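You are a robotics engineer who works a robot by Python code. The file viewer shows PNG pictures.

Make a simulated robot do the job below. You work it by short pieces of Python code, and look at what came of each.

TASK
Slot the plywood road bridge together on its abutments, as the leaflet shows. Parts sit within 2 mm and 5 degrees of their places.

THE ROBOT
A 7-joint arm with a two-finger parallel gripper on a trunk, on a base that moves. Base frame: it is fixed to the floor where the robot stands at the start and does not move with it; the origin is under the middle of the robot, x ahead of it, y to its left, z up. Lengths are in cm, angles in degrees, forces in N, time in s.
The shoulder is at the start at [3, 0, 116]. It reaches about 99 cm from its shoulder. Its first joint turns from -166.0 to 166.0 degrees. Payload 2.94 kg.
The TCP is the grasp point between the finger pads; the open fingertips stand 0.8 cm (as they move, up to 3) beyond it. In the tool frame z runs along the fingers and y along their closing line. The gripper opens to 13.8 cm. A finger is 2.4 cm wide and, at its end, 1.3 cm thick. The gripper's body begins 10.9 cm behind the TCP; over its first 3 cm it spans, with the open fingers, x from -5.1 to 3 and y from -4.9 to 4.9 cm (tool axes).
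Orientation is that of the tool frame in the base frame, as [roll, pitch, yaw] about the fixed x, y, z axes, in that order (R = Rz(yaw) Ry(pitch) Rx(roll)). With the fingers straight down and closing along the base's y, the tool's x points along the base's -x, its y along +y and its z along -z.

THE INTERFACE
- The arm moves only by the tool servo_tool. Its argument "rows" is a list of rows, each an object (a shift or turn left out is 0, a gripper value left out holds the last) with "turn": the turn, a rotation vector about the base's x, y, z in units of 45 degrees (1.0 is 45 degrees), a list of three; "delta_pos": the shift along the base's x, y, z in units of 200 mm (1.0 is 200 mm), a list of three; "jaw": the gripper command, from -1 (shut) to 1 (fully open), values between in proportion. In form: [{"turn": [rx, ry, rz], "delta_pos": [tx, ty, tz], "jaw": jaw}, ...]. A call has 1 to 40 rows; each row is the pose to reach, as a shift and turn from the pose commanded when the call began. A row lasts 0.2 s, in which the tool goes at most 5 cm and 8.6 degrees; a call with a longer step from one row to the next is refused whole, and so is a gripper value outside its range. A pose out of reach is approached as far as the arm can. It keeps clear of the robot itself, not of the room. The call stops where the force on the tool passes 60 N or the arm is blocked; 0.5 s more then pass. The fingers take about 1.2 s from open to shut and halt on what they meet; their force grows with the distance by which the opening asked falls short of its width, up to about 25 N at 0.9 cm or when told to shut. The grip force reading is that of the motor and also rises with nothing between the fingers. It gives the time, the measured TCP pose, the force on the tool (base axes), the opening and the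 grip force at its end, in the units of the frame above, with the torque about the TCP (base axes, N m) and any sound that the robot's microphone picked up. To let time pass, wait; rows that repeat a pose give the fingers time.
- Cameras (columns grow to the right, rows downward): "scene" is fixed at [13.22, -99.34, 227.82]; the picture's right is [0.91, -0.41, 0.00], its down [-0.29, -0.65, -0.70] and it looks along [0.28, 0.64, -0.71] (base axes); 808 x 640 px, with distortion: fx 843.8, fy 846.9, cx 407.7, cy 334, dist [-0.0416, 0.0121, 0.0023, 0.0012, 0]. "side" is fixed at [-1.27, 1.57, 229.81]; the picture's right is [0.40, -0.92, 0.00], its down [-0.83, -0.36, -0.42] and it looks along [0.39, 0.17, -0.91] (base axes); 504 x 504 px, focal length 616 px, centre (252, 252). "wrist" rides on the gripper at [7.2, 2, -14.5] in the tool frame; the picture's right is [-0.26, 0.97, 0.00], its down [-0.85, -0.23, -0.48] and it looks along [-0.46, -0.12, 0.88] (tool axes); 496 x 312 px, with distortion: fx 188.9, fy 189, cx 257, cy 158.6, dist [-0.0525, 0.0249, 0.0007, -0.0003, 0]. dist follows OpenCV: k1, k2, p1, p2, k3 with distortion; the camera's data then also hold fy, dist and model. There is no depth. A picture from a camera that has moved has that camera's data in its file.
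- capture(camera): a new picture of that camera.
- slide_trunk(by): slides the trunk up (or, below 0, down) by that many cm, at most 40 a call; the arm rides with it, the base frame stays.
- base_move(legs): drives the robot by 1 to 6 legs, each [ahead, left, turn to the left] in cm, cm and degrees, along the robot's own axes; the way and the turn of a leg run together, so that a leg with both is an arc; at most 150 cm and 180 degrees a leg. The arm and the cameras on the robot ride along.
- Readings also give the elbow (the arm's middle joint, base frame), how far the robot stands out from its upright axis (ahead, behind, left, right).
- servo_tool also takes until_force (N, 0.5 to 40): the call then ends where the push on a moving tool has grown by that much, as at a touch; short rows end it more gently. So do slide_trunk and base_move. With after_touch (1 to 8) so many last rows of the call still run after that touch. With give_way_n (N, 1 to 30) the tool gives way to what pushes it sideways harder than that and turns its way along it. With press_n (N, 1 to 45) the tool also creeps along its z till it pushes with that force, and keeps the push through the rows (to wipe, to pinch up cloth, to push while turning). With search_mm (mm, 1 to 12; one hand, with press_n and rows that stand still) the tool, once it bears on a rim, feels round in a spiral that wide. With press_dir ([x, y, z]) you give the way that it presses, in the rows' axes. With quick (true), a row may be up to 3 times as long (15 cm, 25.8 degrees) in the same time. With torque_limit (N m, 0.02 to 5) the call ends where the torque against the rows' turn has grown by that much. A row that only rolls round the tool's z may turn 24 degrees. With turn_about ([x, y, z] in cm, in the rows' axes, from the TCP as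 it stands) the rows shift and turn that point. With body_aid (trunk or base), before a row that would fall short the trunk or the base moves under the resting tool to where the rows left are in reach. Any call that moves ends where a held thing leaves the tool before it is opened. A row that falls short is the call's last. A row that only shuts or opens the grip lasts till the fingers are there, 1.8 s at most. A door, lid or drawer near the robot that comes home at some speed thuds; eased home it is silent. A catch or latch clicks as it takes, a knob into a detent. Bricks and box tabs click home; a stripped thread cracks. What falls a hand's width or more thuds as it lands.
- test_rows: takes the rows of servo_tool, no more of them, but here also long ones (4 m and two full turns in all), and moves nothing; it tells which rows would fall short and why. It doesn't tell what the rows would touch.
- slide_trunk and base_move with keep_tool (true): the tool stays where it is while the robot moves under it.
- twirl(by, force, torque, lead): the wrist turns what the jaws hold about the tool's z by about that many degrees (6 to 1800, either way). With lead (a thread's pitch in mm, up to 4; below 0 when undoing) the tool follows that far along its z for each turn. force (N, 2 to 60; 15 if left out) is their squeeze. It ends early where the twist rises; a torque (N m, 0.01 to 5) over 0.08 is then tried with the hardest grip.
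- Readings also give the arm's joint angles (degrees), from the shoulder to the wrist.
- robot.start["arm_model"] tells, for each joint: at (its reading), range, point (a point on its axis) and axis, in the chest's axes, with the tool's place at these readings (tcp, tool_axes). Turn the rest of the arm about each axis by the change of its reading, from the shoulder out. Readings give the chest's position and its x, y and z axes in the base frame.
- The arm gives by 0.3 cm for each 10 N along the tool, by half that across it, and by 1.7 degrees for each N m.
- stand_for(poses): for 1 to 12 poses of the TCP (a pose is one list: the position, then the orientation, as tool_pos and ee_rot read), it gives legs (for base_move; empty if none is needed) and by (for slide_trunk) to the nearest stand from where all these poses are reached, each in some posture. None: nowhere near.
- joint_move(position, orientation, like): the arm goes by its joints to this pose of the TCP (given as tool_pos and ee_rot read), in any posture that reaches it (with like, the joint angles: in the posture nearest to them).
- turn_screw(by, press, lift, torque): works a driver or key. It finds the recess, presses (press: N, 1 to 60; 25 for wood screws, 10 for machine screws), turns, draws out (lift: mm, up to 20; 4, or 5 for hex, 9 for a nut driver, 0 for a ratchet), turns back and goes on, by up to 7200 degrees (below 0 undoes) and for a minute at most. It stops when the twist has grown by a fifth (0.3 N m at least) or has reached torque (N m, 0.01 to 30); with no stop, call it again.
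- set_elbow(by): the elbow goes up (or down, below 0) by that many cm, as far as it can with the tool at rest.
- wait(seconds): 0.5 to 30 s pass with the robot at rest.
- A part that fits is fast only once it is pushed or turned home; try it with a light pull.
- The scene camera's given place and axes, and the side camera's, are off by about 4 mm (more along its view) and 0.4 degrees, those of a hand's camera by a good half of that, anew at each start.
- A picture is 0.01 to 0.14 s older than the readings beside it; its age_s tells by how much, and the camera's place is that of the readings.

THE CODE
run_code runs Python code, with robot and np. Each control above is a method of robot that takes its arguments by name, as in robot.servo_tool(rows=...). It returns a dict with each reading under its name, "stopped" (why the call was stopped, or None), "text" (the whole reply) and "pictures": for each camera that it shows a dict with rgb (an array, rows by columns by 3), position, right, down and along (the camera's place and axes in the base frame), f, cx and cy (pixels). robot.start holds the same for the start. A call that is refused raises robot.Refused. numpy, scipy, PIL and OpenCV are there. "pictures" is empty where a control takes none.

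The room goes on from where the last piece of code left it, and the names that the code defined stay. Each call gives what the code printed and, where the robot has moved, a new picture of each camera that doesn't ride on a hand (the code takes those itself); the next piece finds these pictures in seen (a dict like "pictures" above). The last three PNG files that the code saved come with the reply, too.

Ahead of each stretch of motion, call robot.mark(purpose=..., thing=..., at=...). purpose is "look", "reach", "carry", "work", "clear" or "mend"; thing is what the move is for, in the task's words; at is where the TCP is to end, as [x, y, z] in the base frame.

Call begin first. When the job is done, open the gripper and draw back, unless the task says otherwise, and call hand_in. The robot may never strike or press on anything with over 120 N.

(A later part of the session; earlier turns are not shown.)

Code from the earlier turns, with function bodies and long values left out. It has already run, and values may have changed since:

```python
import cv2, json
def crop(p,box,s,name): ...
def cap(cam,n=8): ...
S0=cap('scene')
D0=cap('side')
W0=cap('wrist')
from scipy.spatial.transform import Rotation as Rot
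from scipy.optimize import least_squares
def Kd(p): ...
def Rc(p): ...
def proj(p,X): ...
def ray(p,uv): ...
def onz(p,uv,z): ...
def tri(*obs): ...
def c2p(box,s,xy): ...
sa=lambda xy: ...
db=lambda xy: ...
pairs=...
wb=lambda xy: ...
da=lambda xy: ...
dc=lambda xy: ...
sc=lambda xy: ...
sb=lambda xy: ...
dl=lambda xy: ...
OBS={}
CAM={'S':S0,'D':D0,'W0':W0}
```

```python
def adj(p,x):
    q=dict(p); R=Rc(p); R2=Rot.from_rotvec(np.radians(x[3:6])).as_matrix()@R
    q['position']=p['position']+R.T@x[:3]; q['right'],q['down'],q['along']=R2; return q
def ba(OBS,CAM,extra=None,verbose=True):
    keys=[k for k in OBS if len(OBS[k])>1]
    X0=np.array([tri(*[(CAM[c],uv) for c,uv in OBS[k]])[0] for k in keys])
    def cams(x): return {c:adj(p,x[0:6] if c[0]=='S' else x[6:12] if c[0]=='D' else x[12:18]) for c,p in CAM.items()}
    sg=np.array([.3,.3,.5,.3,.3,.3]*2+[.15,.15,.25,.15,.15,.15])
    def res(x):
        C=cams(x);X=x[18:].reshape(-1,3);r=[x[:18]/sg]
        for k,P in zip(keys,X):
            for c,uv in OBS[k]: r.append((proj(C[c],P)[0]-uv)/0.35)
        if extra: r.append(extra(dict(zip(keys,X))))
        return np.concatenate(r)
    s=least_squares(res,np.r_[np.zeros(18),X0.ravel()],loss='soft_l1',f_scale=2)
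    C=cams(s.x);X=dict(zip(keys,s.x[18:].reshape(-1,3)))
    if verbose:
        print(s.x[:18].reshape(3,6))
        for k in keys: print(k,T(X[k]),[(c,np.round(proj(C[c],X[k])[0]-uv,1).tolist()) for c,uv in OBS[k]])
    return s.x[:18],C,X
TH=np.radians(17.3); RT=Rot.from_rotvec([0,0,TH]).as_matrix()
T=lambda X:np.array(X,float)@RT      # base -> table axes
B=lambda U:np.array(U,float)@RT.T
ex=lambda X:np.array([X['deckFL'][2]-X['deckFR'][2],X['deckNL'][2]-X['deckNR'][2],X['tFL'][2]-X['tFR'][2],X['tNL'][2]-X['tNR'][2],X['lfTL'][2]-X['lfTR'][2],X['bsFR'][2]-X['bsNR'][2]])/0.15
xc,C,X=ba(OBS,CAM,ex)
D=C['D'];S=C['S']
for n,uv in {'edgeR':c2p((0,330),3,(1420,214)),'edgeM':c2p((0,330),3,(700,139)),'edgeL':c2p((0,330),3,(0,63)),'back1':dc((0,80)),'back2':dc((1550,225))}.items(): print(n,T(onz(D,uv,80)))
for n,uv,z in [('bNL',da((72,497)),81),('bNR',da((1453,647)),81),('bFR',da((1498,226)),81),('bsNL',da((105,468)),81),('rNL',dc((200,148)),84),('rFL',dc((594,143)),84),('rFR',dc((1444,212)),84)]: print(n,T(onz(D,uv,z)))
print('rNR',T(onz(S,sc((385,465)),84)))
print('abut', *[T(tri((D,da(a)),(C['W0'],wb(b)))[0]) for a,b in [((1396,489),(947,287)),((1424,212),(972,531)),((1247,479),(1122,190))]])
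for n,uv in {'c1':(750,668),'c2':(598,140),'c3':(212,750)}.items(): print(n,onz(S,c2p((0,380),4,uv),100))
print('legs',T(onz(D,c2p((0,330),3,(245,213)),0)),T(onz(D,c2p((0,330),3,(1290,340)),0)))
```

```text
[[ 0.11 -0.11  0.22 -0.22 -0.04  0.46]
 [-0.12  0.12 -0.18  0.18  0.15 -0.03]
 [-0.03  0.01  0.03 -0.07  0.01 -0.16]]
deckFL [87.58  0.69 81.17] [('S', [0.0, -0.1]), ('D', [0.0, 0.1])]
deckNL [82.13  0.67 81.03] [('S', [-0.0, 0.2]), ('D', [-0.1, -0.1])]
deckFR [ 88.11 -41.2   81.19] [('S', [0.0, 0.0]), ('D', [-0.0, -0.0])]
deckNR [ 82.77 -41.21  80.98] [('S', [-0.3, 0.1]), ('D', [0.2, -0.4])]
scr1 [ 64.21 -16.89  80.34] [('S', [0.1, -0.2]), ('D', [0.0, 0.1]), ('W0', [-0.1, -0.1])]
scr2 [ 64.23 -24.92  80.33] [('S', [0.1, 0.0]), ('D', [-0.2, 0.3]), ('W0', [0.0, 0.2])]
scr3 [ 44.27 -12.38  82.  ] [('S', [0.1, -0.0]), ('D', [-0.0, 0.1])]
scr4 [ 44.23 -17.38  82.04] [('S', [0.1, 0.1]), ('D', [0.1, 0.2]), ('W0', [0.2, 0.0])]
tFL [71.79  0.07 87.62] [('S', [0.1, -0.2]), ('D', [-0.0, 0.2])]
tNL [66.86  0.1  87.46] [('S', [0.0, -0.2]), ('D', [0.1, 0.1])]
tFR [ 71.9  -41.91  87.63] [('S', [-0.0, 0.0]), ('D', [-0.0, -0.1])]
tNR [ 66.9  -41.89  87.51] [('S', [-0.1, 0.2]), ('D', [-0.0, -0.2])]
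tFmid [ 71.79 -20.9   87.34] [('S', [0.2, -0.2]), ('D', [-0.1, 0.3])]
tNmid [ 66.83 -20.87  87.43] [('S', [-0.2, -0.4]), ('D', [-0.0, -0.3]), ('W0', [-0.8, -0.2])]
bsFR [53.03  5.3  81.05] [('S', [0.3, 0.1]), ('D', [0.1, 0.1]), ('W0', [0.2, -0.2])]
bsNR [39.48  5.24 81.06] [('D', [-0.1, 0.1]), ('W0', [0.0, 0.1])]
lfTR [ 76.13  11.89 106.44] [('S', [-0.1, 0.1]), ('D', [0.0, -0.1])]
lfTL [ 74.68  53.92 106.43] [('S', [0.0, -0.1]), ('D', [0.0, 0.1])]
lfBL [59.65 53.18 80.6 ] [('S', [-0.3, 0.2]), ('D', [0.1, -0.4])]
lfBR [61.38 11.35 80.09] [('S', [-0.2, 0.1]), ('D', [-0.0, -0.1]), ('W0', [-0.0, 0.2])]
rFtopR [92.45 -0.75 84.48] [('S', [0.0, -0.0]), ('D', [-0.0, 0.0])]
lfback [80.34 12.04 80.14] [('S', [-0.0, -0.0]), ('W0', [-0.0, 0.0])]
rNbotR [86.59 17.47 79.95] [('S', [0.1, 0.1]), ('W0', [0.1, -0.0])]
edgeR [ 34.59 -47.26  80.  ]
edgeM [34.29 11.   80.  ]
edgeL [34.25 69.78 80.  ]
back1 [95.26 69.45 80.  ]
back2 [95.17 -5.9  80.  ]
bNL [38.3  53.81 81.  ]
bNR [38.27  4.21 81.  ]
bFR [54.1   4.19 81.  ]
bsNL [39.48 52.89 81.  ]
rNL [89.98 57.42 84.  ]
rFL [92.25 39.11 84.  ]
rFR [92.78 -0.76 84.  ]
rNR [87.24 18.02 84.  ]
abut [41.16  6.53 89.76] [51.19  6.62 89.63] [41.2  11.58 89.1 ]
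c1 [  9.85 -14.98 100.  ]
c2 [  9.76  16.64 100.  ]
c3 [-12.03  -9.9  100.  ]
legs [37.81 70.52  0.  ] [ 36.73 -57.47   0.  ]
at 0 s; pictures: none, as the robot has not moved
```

```python
def Rtool(yaw,tilt=(0,0)):
    # yaw: turn about z from the start attitude in table axes (0: tool x=-u, y=+v)
    return RT@Rot.from_rotvec(np.radians([tilt[0],tilt[1],0])).as_matrix()@Rot.from_rotvec([0,0,np.radians(yaw)]).as_matrix()@np.diag([-1.,1,-1])
def pose(U,yaw,tilt=(0,0)): return [float(a) for a in list(B(U))+list(Rot.from_matrix(Rtool(yaw,tilt)).as_euler('xyz',degrees=True))]
for name,ps in {'truss':[pose([71.85,-20.9,88.5],90),pose([43.7,29,90],90)],'deck':[pose([85.15,-18,83],90),pose([46.2,31,92],90),pose([46.2,43,92],0),pose([44.2,-10,85],0)],
 'railF':[pose([92.5,19.2,85.5],90)],'railN':[pose([88.6,37.7,85.5],90)],'railF+':[pose([92.5,19.2,85.5],90),pose([50,29,95],90)],'all':[pose([92.5,19.2,85.5],90),pose([88.6,37.7,85.5],90),pose([50,29,95],90),pose([42.4,29,95],90)]}.items():
    r=robot.stand_for(poses=ps); print(name,r['text'])
print('sill',*[ (T(tri((S,a),(D,b))[0]),tri((S,a),(D,b))[1]) for a,b in [((598,265),(409,82)),((594,219),(398,57)),((643,430),(470,175))]])
crop(S0,(540,180,680,480),4,'a.png');crop(D0,(360,30,504,200),6,'b.png')
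crop(S0,(0,440,260,640),5,'c.png')
```

```text
truss legs: [[15.0, 0.0, 0.0]]
by: 0.0
deck legs: [[22.5, 7.5, 0.0], [0.0, 0.0, 15.0]]
by: -30.0
railF legs: None
by: None
railN legs: [[7.5, 45.0, 0.0], [0.0, 0.0, 15.0]]
by: 0.0
railF+ legs: None
by: None
all legs: None
by: None
sill (array([101.19, -24.11, 113.77]), [array([-0.5,  0.6]), array([ 0.2, -0.6])]) (array([101.88, -19.98, 122.14]), [array([-3.3,  3.7]), array([ 1.3, -4.4])]) (array([ 95.49, -47.19,  85.65]), [array([-1.1,  1.1]), array([ 0.4, -1.2])])
at 0 s; pictures: scene, side, a.png, b.png, c.png
```

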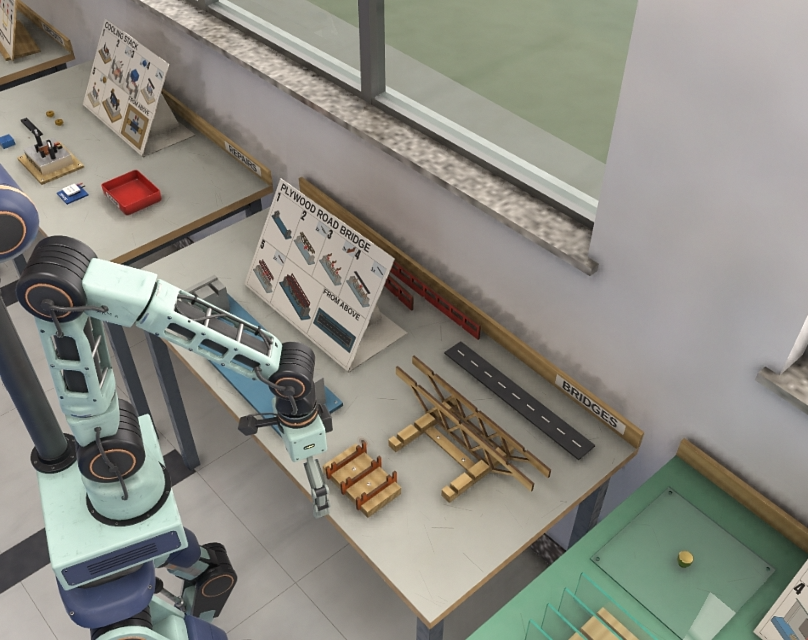

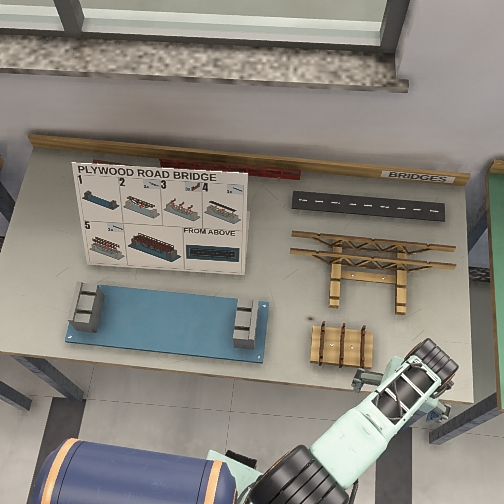

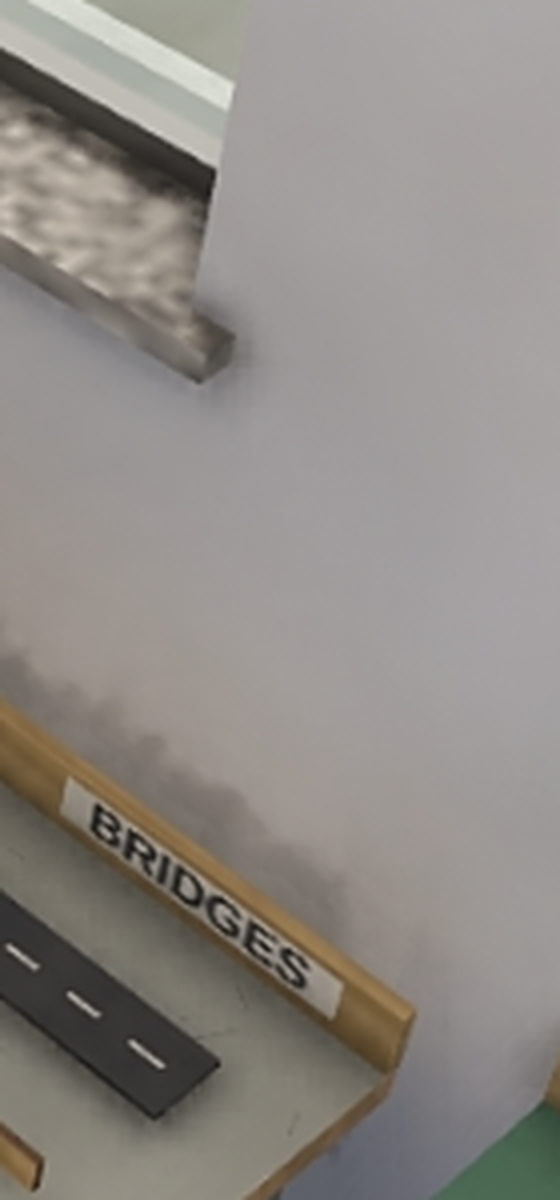

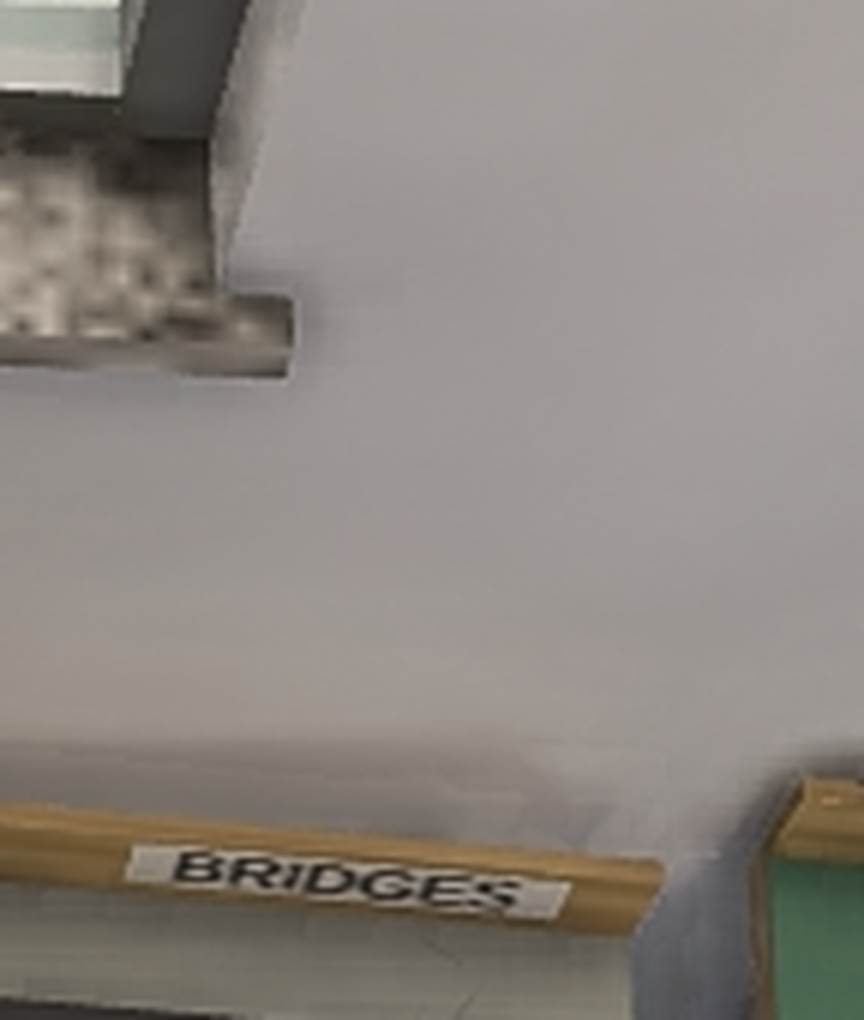

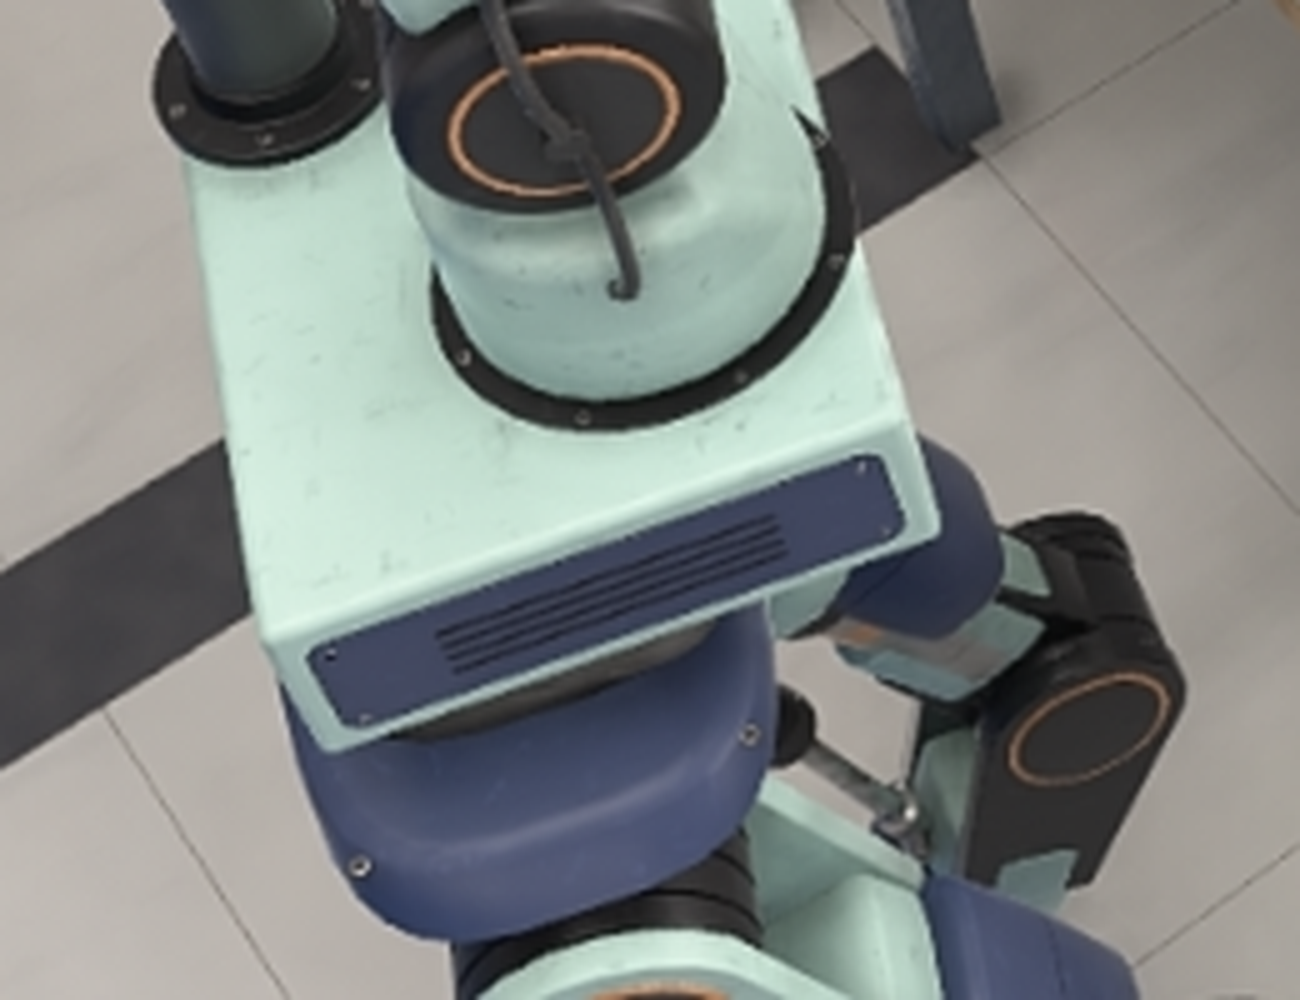

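```python
AM=robot.start['arm_model']
def fk(q,full=False):
    M=np.eye(4);pts=[];axs=[]
    for i in range(7):
        a=np.array(AM['axis'][i]);a/=np.linalg.norm(a);p=np.array(AM['point'][i])
        pts.append(M[:3,:3]@p+M[:3,3]);axs.append(M[:3,:3]@a)
        R=Rot.from_rotvec(a*np.radians(q[i]-AM['at'][i])).as_matrix()
        N=np.eye(4);N[:3,:3]=R;N[:3,3]=p-R@p;M=M@N
    t=M[:3,:3]@np.array(AM['tcp'])+M[:3,3];R=M[:3,:3]@np.array(AM['tool_axes']).T
    return (t,R,pts,axs) if full else (t,R)
LAST=robot.start; LOG=[]
def Rm(r): return Rot.from_euler('xyz',r['ee_rot'],degrees=True).as_matrix()
def att(R):
    e=Rot.from_matrix(RT.T@R@np.diag([-1.,1,-1])).as_euler('zyx',degrees=True); return np.array([e[0],e[2],e[1]])
def show(r):
    global LAST; LAST=r; LOG.append({k:v for k,v in r.items() if k!='pictures'})
    print('t',r['clock'],'U',T(r['tool_pos']),'yaw,tu,tv',att(Rm(r)),'F',T(r['wrist_force']),'M',T(r['wrist_torque']),'gap',r['finger_gap'],r['finger_force'],'stop',r['stopped'])
    print('   q',r['joint angles'],'chest',T(r['chest position']),[ (k,v) for k,v in r.items() if k not in robot.start])
    return r
def leg_to(u,v,head):
    c=np.array(LAST['chest position']);ax=np.array(LAST['chest axes'][0]);h=np.arctan2(ax[1],ax[0])
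    d=(B([u,v,0])-c)[:2];th=np.radians(head)+TH-h;a=h+th/2
    l=np.array([[np.cos(a),np.sin(a)],[-np.sin(a),np.cos(a)]])@d/np.sinc(th/2/np.pi)
    return [float(l[0]),float(l[1]),float(np.degrees(th))]
lg=leg_to(17.5,-4,0);print(lg)
robot.mark(purpose='reach',thing='first truss',at=B([49.9,-17.9,107]).tolist())
r=show(robot.base_move(legs=[lg]));print(r['text'])
WP={'W0':W0}; W0['read']=robot.start
def wcap(name,n=12,s=3,f='a.png'):
    p=cap('wrist',n);p['read']=LAST;WP[name]=p;CAM[name]=p
    if f: crop(p,(0,0,496,312),s,f)
    return p
W1=wcap('W1')
```

```text
[17.959293124112033, -1.3359861189830122, 17.3]
t 1.6 U [ 49.62 -18.11 106.88] yaw,tu,tv [-0.2  0.   0.1] F [ 0.05 -1.17 -0.1 ] M [ 0.01  0.07 -0.01] gap 13.8 0.0 stop None
   q [2.8, -2.0, -22.1, 128.2, -1.0, 53.7, -24.3] chest [ 17.39  -3.98 115.97] []
clock: 1.6
tool_pos: [52.76, -2.54, 106.88]
ee_rot: [-180.0, -0.1, -162.9]
wrist_force: [0.4, -1.1, -0.1]
wrist_torque: [-0.01, 0.07, -0.01]
finger_gap: 13.8
finger_force: 0.0
joint angles: [2.8, -2.0, -22.1, 128.2, -1.0, 53.7, -24.3]
elbow: [22.85, 1.41, 152.28]
trunk travel left (down, up): [-38.0, 7.4]
robot x, y, heading: [17.67, 1.4, 17.1]
stands out: [37.4, 28.3, 28.3, 28.3]
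chest position: [17.79, 1.37, 115.97]
chest axes: [[0.9562, 0.2926, -0.0001], [-0.2926, 0.9562, 0.0], [0.0, 0.0001, 1.0]]
at 2 s; pictures: scene, side, a.png
```

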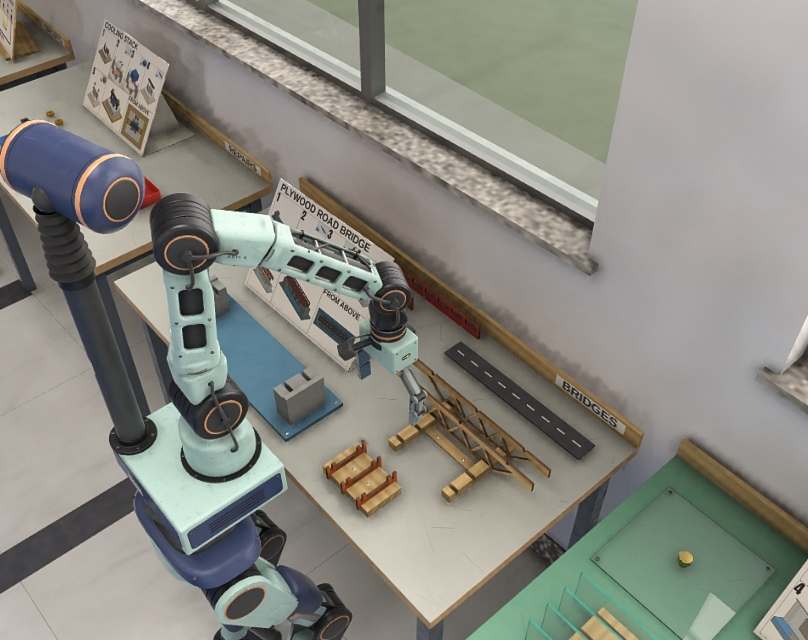

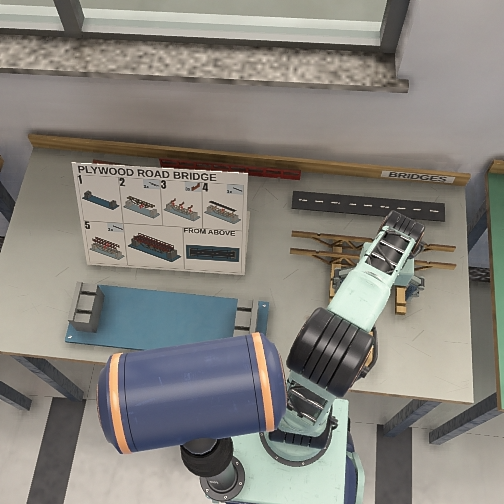

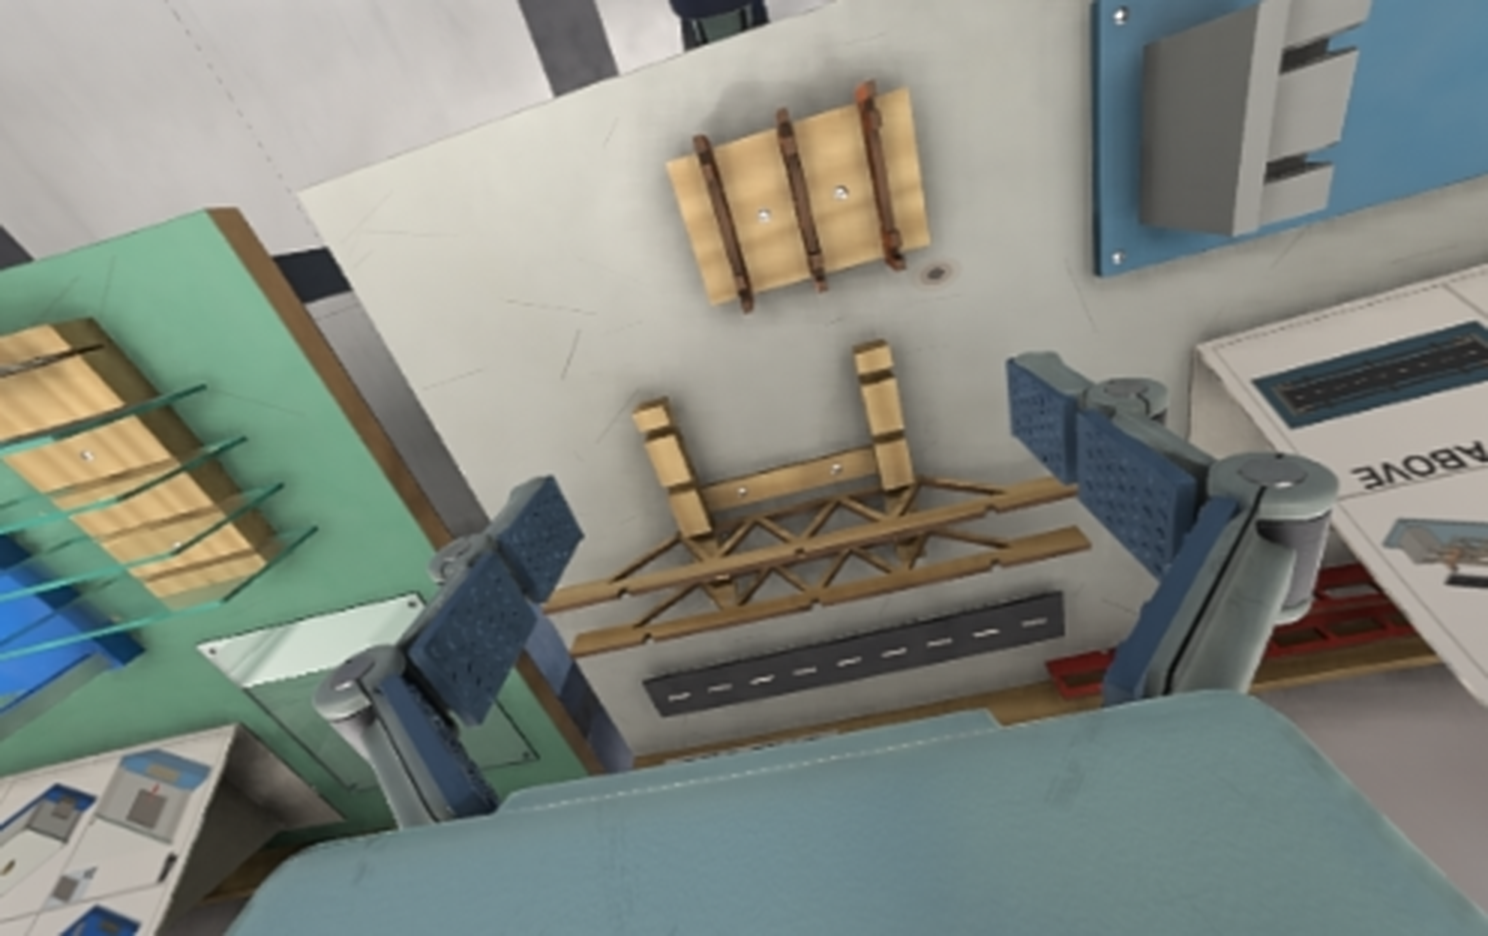

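```python
S1=cap('scene');CAM['S1']=S1
crop(W1,(210,15,330,115),10,'a.png')
crop(W1,(355,0,470,100),10,'b.png')
crop(W1,(175,105,385,250),7,'c.png')
```

```text
at 2 s; pictures: a.png, b.png, c.png
```

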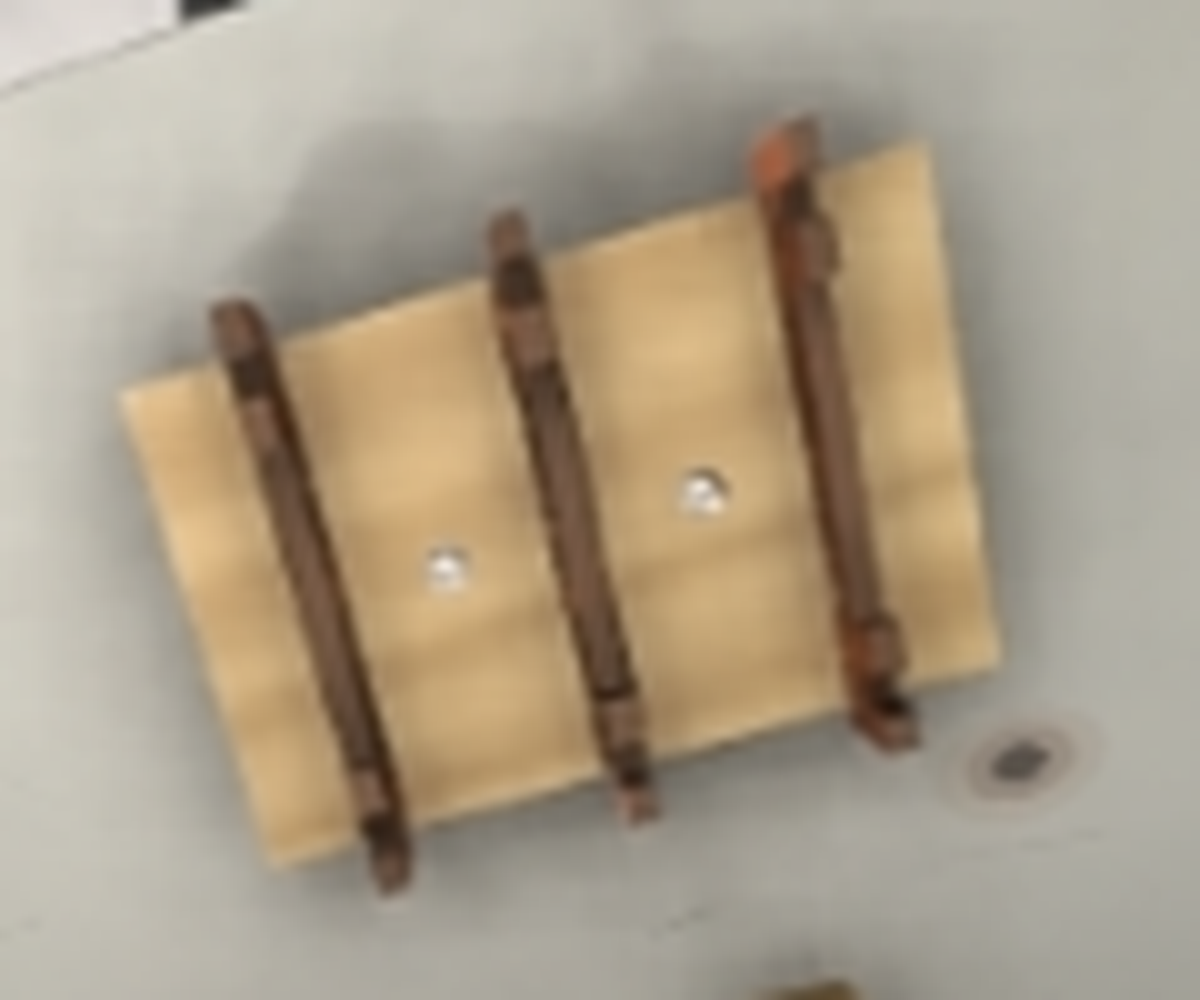

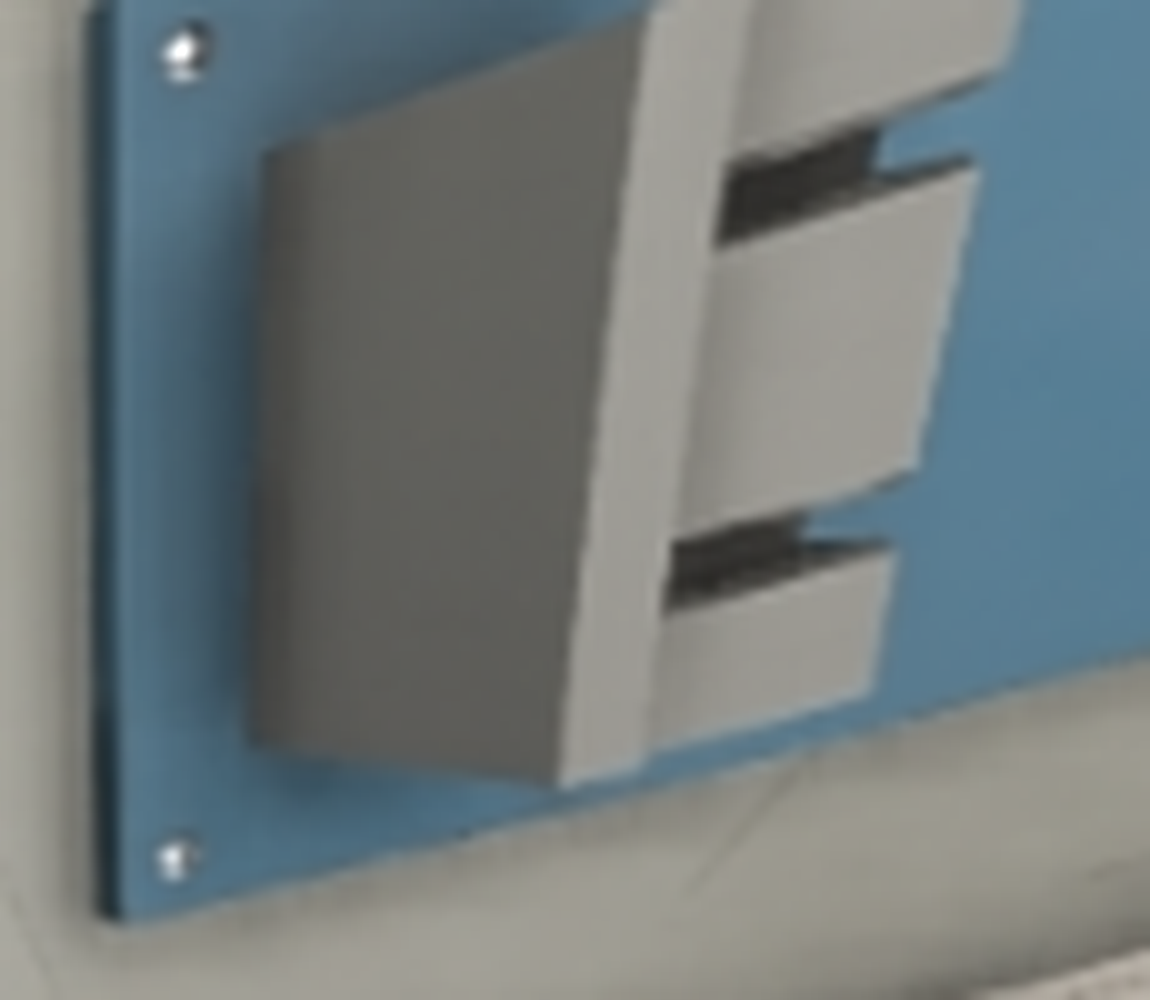

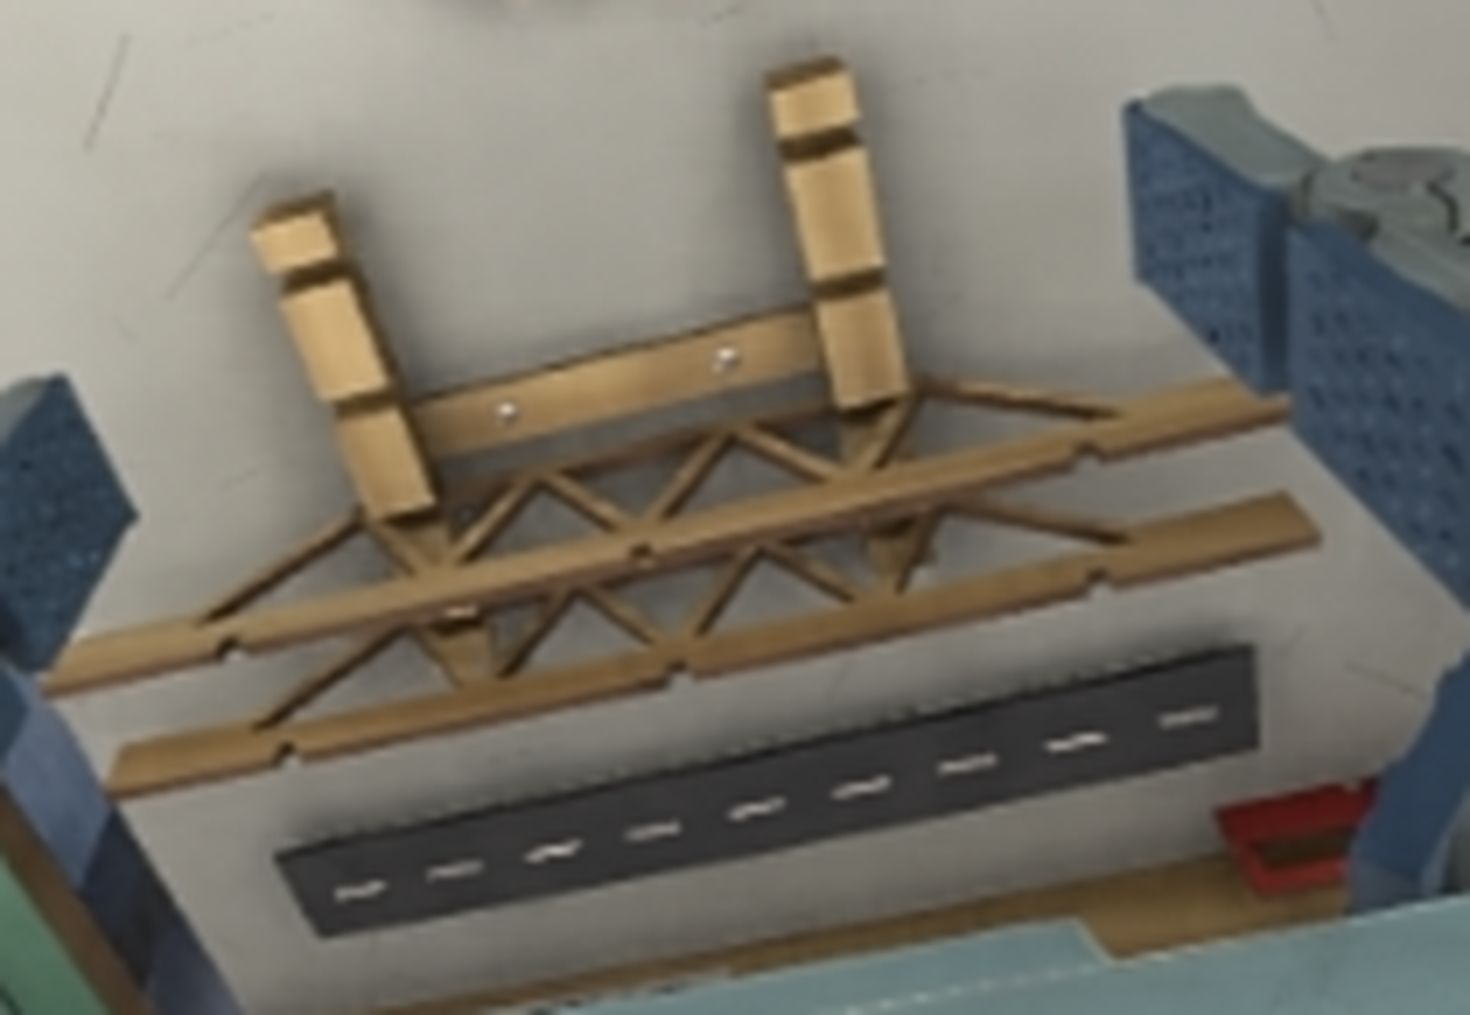

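```python
crop(S1,(262,355,352,447),11,'a.png')
crop(S1,(315,432,410,522),11,'b.png')
crop(S0,(180,265,250,325),14,'c.png')
```

```text
at 2 s; pictures: a.png, b.png, c.png
```

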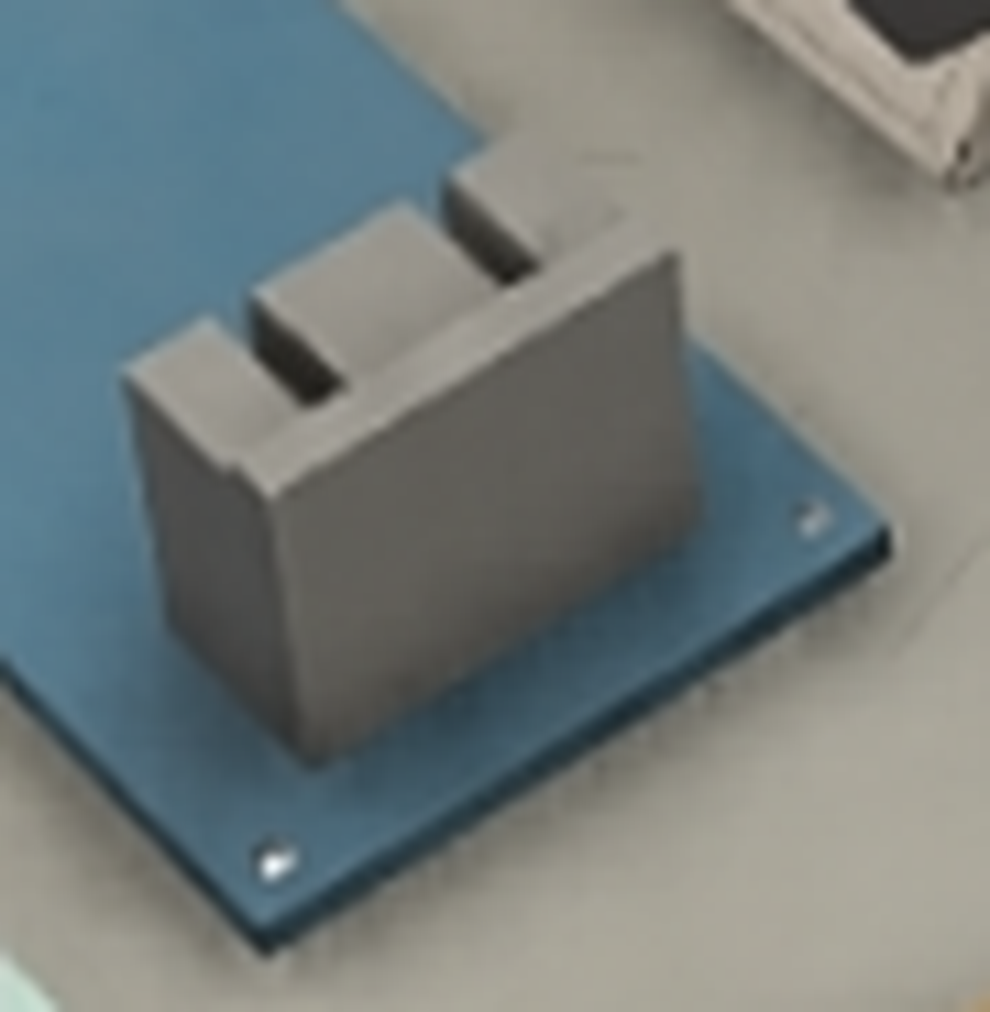

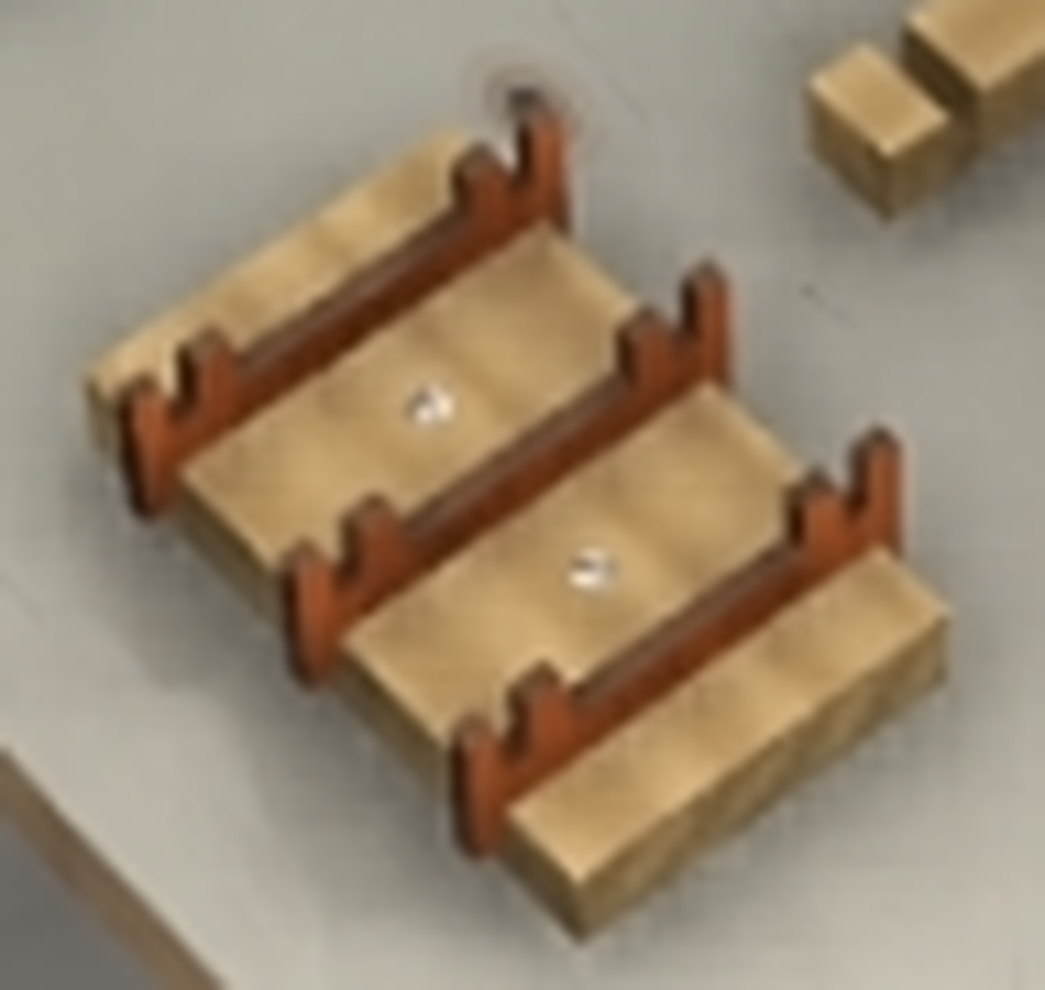

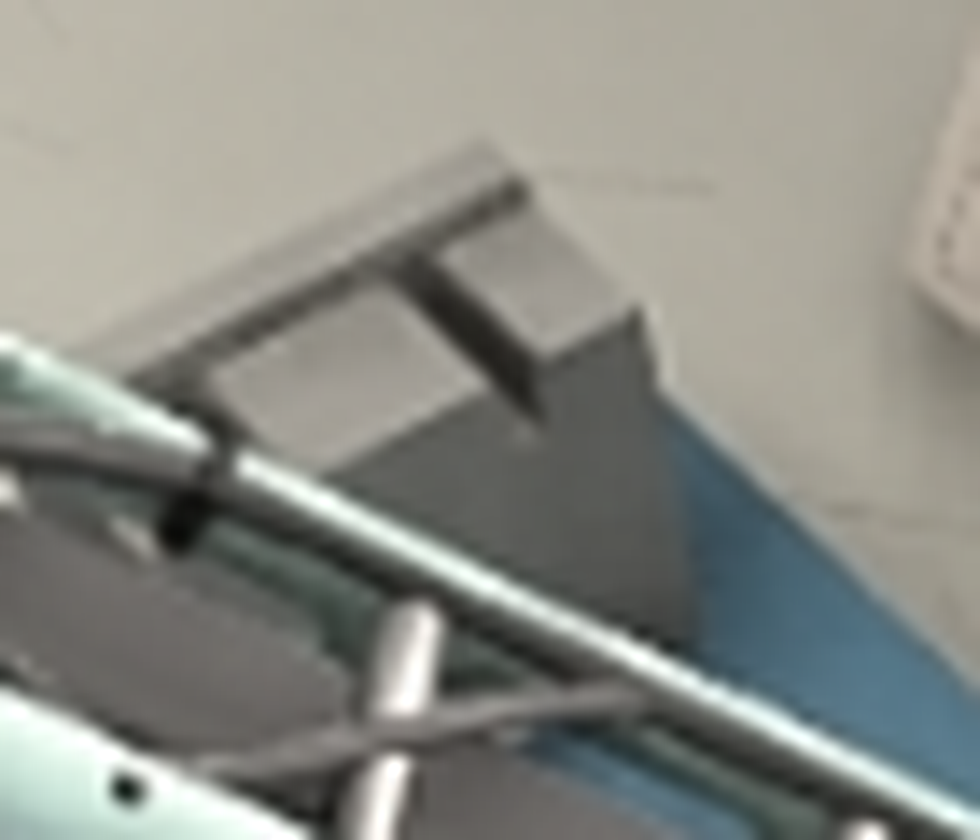

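```python
def add(cam,box,s,d):
    for k,xy in d.items():
        OBS.setdefault(k,[]); OBS[k]=[o for o in OBS[k] if o[0]!=cam]+[(cam,c2p(box,s,xy))]
add('W1',(210,15),10,{'scr4':(447,568),'scr3':(704,491),'brNR':(120,396),'brNL':(927,141),'brFR':(274,869),'brFL':(1000,662),'spot':(1020,762)})
add('W1',(355,0),10,{'bsNR':(186,50),'bsFR':(178,859),'aRwF':(558,790),'aRiF':(873,690),'aR2':(980,168),'aR3':(918,465),'aR4':(899,548),'aR1':(1006,62),'bFR':(124,921)})
add('W1',(175,105),7,{'scr1':(725,357),'scr2':(508,411),'deckNL':(1254,645),'deckFL':(1260,747),'deckNR':(274,858),'deckFR':(320,939),'tFL':(1320,538),'tFR':(107,795),'tNR':(43,692),'tNmid':(642,560),'tFmid':(680,674),'rFtopR':(1253,892)})
add('S',(262,355),11,{'bsNR':(275,860),'bsFR':(812,517),'aRwN':(271,498),'aRwF':(679,249),'aRiN':(122,373),'aR1':(209,318),'aR2':(256,291),'aR3':(403,203),'aR4':(449,175),'bFR':(891,524),'bNR':(263,928)})
add('S',(315,432),11,{'scr3':(429,406),'scr4':(591,570),'brNR':(578,880),'brFR':(951,609),'brNL':(84,376)})
add('D',(280,180),6,{'brFL':(195,875),'brFR':(558,914),'brNL':(183,1085),'brNR':(552,1123),'spot':(183,831)})
add('D',(55,270),7,{'aRwN':(1396,489),'aRwF':(1424,212),'aRiN':(1247,479),'bFR':(1498,226),'bNR':(1453,647),'aLiF':(299,104),'aL4':(287,158),'aL3':(281,183),'aLwF':(157,80)})
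add('S',(180,265),14,{'aLiF':(641,304),'aL4':(546,358),'aL3':(490,385),'aLwF':(484,137)})
add('W0',(270,30),5,{'aRwN':(947,287),'aRwF':(972,531),'aRiN':(1122,190),'bNR':(657,231),'bFR':(736,537),'brNR':(102,586),'brFR':(187,724)})
def ba(OBS,CAM,extra=None,verbose=True,only=None):
    keys=[k for k in OBS if len(OBS[k])>1]
    used=sorted({c for k in keys for c,_ in OBS[k]}); ws=[c for c in used if c[0]=='W']; n0=18+6*len(ws)
    X0=np.array([tri(*[(CAM[c],uv) for c,uv in OBS[k]])[0] for k in keys])
    idx={c:[i for i,k in enumerate(keys) for cc,_ in OBS[k] if cc==c] for c in used}
    uvs={c:np.array([uv for k in keys for cc,uv in OBS[k] if cc==c]) for c in used}
    def cams(x,names): return {c:adj(CAM[c],x[0:6] if c[0]=='S' else x[6:12] if c[0]=='D' else x[12:18]+(x[18+6*ws.index(c):24+6*ws.index(c)] if c in ws else 0)) for c in names}
    sg=np.array([.3,.3,.5,.3,.3,.3]*2+[.15,.15,.25,.15,.15,.15]+[.04,.04,.04,.06,.06,.06]*len(ws))
    def res(x):
        C=cams(x,used);X=x[n0:].reshape(-1,3);r=[x[:n0]/sg]
        for c in used: r.append(((proj(C[c],X[idx[c]])-uvs[c])/0.3).ravel())
        if extra: r.append(extra(dict(zip(keys,X))))
        return np.concatenate(r)
    s=least_squares(res,np.r_[np.zeros(n0),X0.ravel()],loss='soft_l1',f_scale=2)
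    C=cams(s.x,CAM.keys());X=dict(zip(keys,s.x[n0:].reshape(-1,3)))
    if verbose:
        print(s.x[:n0].reshape(-1,6)); print('sd',np.sqrt(np.diag(np.linalg.inv(s.jac.T@s.jac)))[12:18])
        for k in keys:
            if only is None or any(c in only for c,_ in OBS[k]): print(k,T(X[k]),' '.join(c+str(np.round(proj(C[c],X[k])[0]-uv,1)) for c,uv in OBS[k]))
    return s.x[:18],C,X
xc,C,X=ba(OBS,CAM,ex);D=C['D'];S=C['S']
for n in ['W0','W1']:
    p=WP[n];r=p['read'];R=Rm(r);print((p['position']-r['tool_pos'])@R,(Rc(p)@R).round(4).tolist())
for n,uv,z in [('bNL',da((72,497)),80.9),('bsNL',da((105,468)),81),('aLiN',da((237,372)),89.1),('aLwN',da((91,351)),89.7),('sl1',da((256,297)),89.1),('sl2',da((284,170)),89.1),('sr1',da((1257,404)),89.1),('sr2',da((1274,271)),89.1)]: print(n,T(onz(D,uv,z)))
```

```text
[[ 0.24 -0.19 -0.22 -0.21 -0.04  0.28]
 [-0.17 -0.05 -0.5   0.18  0.24 -0.15]
 [ 0.07 -0.17  0.06 -0.    0.03 -0.07]
 [ 0.02  0.01  0.03 -0.02  0.02 -0.06]
 [-0.02 -0.02 -0.03  0.02 -0.01  0.04]]
sd [0.13 0.15 0.23 0.11 0.1  0.11]
deckFL [88.14  0.99 80.55] S[ 0.  -0.1] D[-0.1  0.1] W1[-0.1  0. ]
deckNL [82.62  0.96 80.43] S[-0.   0.3] D[-0.1 -0. ] W1[0.1 0.2]
deckFR [ 88.59 -41.16  80.56] S[ 0.1 -0.1] D[-0.1 -0. ] W1[-0.2 -0.2]
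deckNR [ 83.18 -41.2   80.42] S[-0.2  0. ] D[ 0.3 -0.5] W1[ 0.1 -0.3]
scr1 [ 64.51 -16.73  79.88] S[ 0.1 -0.2] D[0.2 0.1] W0[-0.1 -0.2] W1[ 0.1 -0. ]
scr2 [ 64.54 -24.79  79.86] S[ 0.2 -0.1] D[-0.   0.2] W0[0.1 0. ] W1[-0.1 -0.1]
scr3 [ 44.49 -12.11  81.51] D[-0.1  0.1] W1[-0.  0.] S[ 0.  -0.1]
scr4 [ 44.46 -17.17  81.55] D[0.2 0.1] W0[ 0.6 -0. ] W1[ 0.  -0.2] S[0.3 0.1]
tFL [72.24  0.39 87.01] S[0.1 0.1] D[-0.2  0.3] W1[0.  0.4]
tNL [67.27  0.39 86.95] S[ 0.  -0.1] D[0.  0.1]
tFR [ 72.26 -41.86  87.  ] S[-0.1  0.2] D[-0.1  0.1] W1[0.  0.4]
tNR [ 67.18 -41.85  86.99] S[-0.2  0.3] D[ 0.  -0.1] W1[0.1 0.2]
tFmid [ 72.2  -20.72  86.79] S[ 0.2 -0.2] D[-0.2  0.3] W1[-0.1 -0. ]
tNmid [ 67.13 -20.73  87.02] S[-0.2 -0.4] D[ 0.2 -0.2] W0[-0.9 -0.4] W1[0.1 0.1]
bsFR [53.38  5.66 80.47] D[0.1 0. ] W0[ 0.1 -0.1] W1[ 0.2 -0.2] S[0.4 0.1]
bsNR [39.67  5.63 80.5 ] D[-0.2  0.4] W0[0.1 0.2] W1[ 0. -0.] S[0.2 0.1]
lfTR [ 76.61  12.19 106.1 ] S[-0.1  0.1] D[ 0.  -0.2]
lfTL [ 75.27  54.51 106.09] S[-0.  0.] D[ 0. -0.]
lfBL [60.1  53.83 80.15] S[-0.4  0.2] D[ 0.1 -0.5]
lfBR [61.75 11.75 79.58] S[-0.3  0.2] D[-0.1 -0.1] W0[-0.1  0.3]
rFtopR [93.11 -0.5  83.7 ] S[0.3 0.4] D[-0.   0.2] W1[0.8 0.2]
lfback [80.85 12.42 79.62] S[-0.1 -0.2] W0[-0.2  0. ]
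rNbotR [87.13 17.89 79.45] S[-0.  -0.1] W0[-0.  0.]
brNR [ 39.96 -22.23  81.43] W1[ 0.1 -0.2] S[0.1 0.2] D[ 0. -0.] W0[0.2 0.2]
brNL [39.96 -7.07 81.32] W1[-0.3 -0. ] S[-0.  -0.1] D[-0.3 -0.1]
brFR [ 49.02 -22.2   81.43] W1[-0.1 -0.2] S[-0.1  0.2] D[-0.1 -0.5] W0[0.  0.1]
brFL [49.06 -7.03 81.15] W1[-0. -0.] D[-0. -0.]
spot [51.48 -6.51 79.44] W1[0.1 0.1] D[0.1 0.2]
aRwF [51.53  6.99 89.14] W1[-0.1 -0.2] S[-0.  -0.3] D[ 0.1 -0.3] W0[-0.1 -0.1]
aR2 [44.7  12.13 88.45] W1[-0.1 -0. ] S[-0.  -0.1]
aR3 [48.34 12.16 88.47] W1[-0.1 -0. ] S[-0.1 -0.2]
aR4 [49.44 12.05 88.56] W1[-0.1 -0. ] S[-0.  -0.1]
aR1 [43.54 12.1  88.5 ] W1[-0. -0.] S[-0. -0.]
bFR [54.44  4.55 80.38] W1[-0.1  0.1] S[-0.1  0.2] D[-0.1  0.1] W0[0.2 0.1]
aRwN [41.38  6.9  89.29] S[-0.4 -0.2] D[-0.1  0. ] W0[-0.1  0.2]
aRiN [41.39 11.96 88.67] S[ 0.1 -0.4] D[ 0.1 -0. ] W0[-0.1 -0.2]
bNR [38.59  4.55 80.16] S[0.3 0.4] D[ 0.1 -0. ] W0[ 0.4 -0.1]
aLiF [51.37 46.97 88.86] D[ 0.  -0.1] S[-0.1  0.1]
aL4 [49.38 46.99 88.74] D[ 0.  -0.2] S[-0.1  0.1]
aL3 [48.33 46.98 88.8 ] D[-0.   0.2] S[ 0.1 -0.1]
aLwF [51.42 51.95 89.5 ] D[-0.1  0.2] S[ 0.2 -0.1]
[  7.3    1.86 -14.51] [[-0.2605, 0.9655, 0.0011], [-0.8506, -0.229, -0.4734], [-0.4568, -0.1242, 0.8809]]
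[  7.14   2.01 -14.48] [[-0.2626, 0.9649, 0.0008], [-0.848, -0.2304, -0.4773], [-0.4604, -0.126, 0.8787]]
bNL [38.51 54.36 80.9 ]
bsNL [39.67 53.4  81.  ]
aLiN [41.3  46.89 89.1 ]
aLwN [41.33 51.85 89.7 ]
sl1 [44.04 46.84 89.1 ]
sl2 [48.76 46.88 89.1 ]
sr1 [43.92 11.94 89.1 ]
sr2 [48.76 11.94 89.1 ]
at 2 s; pictures: none, as the robot has not moved
```

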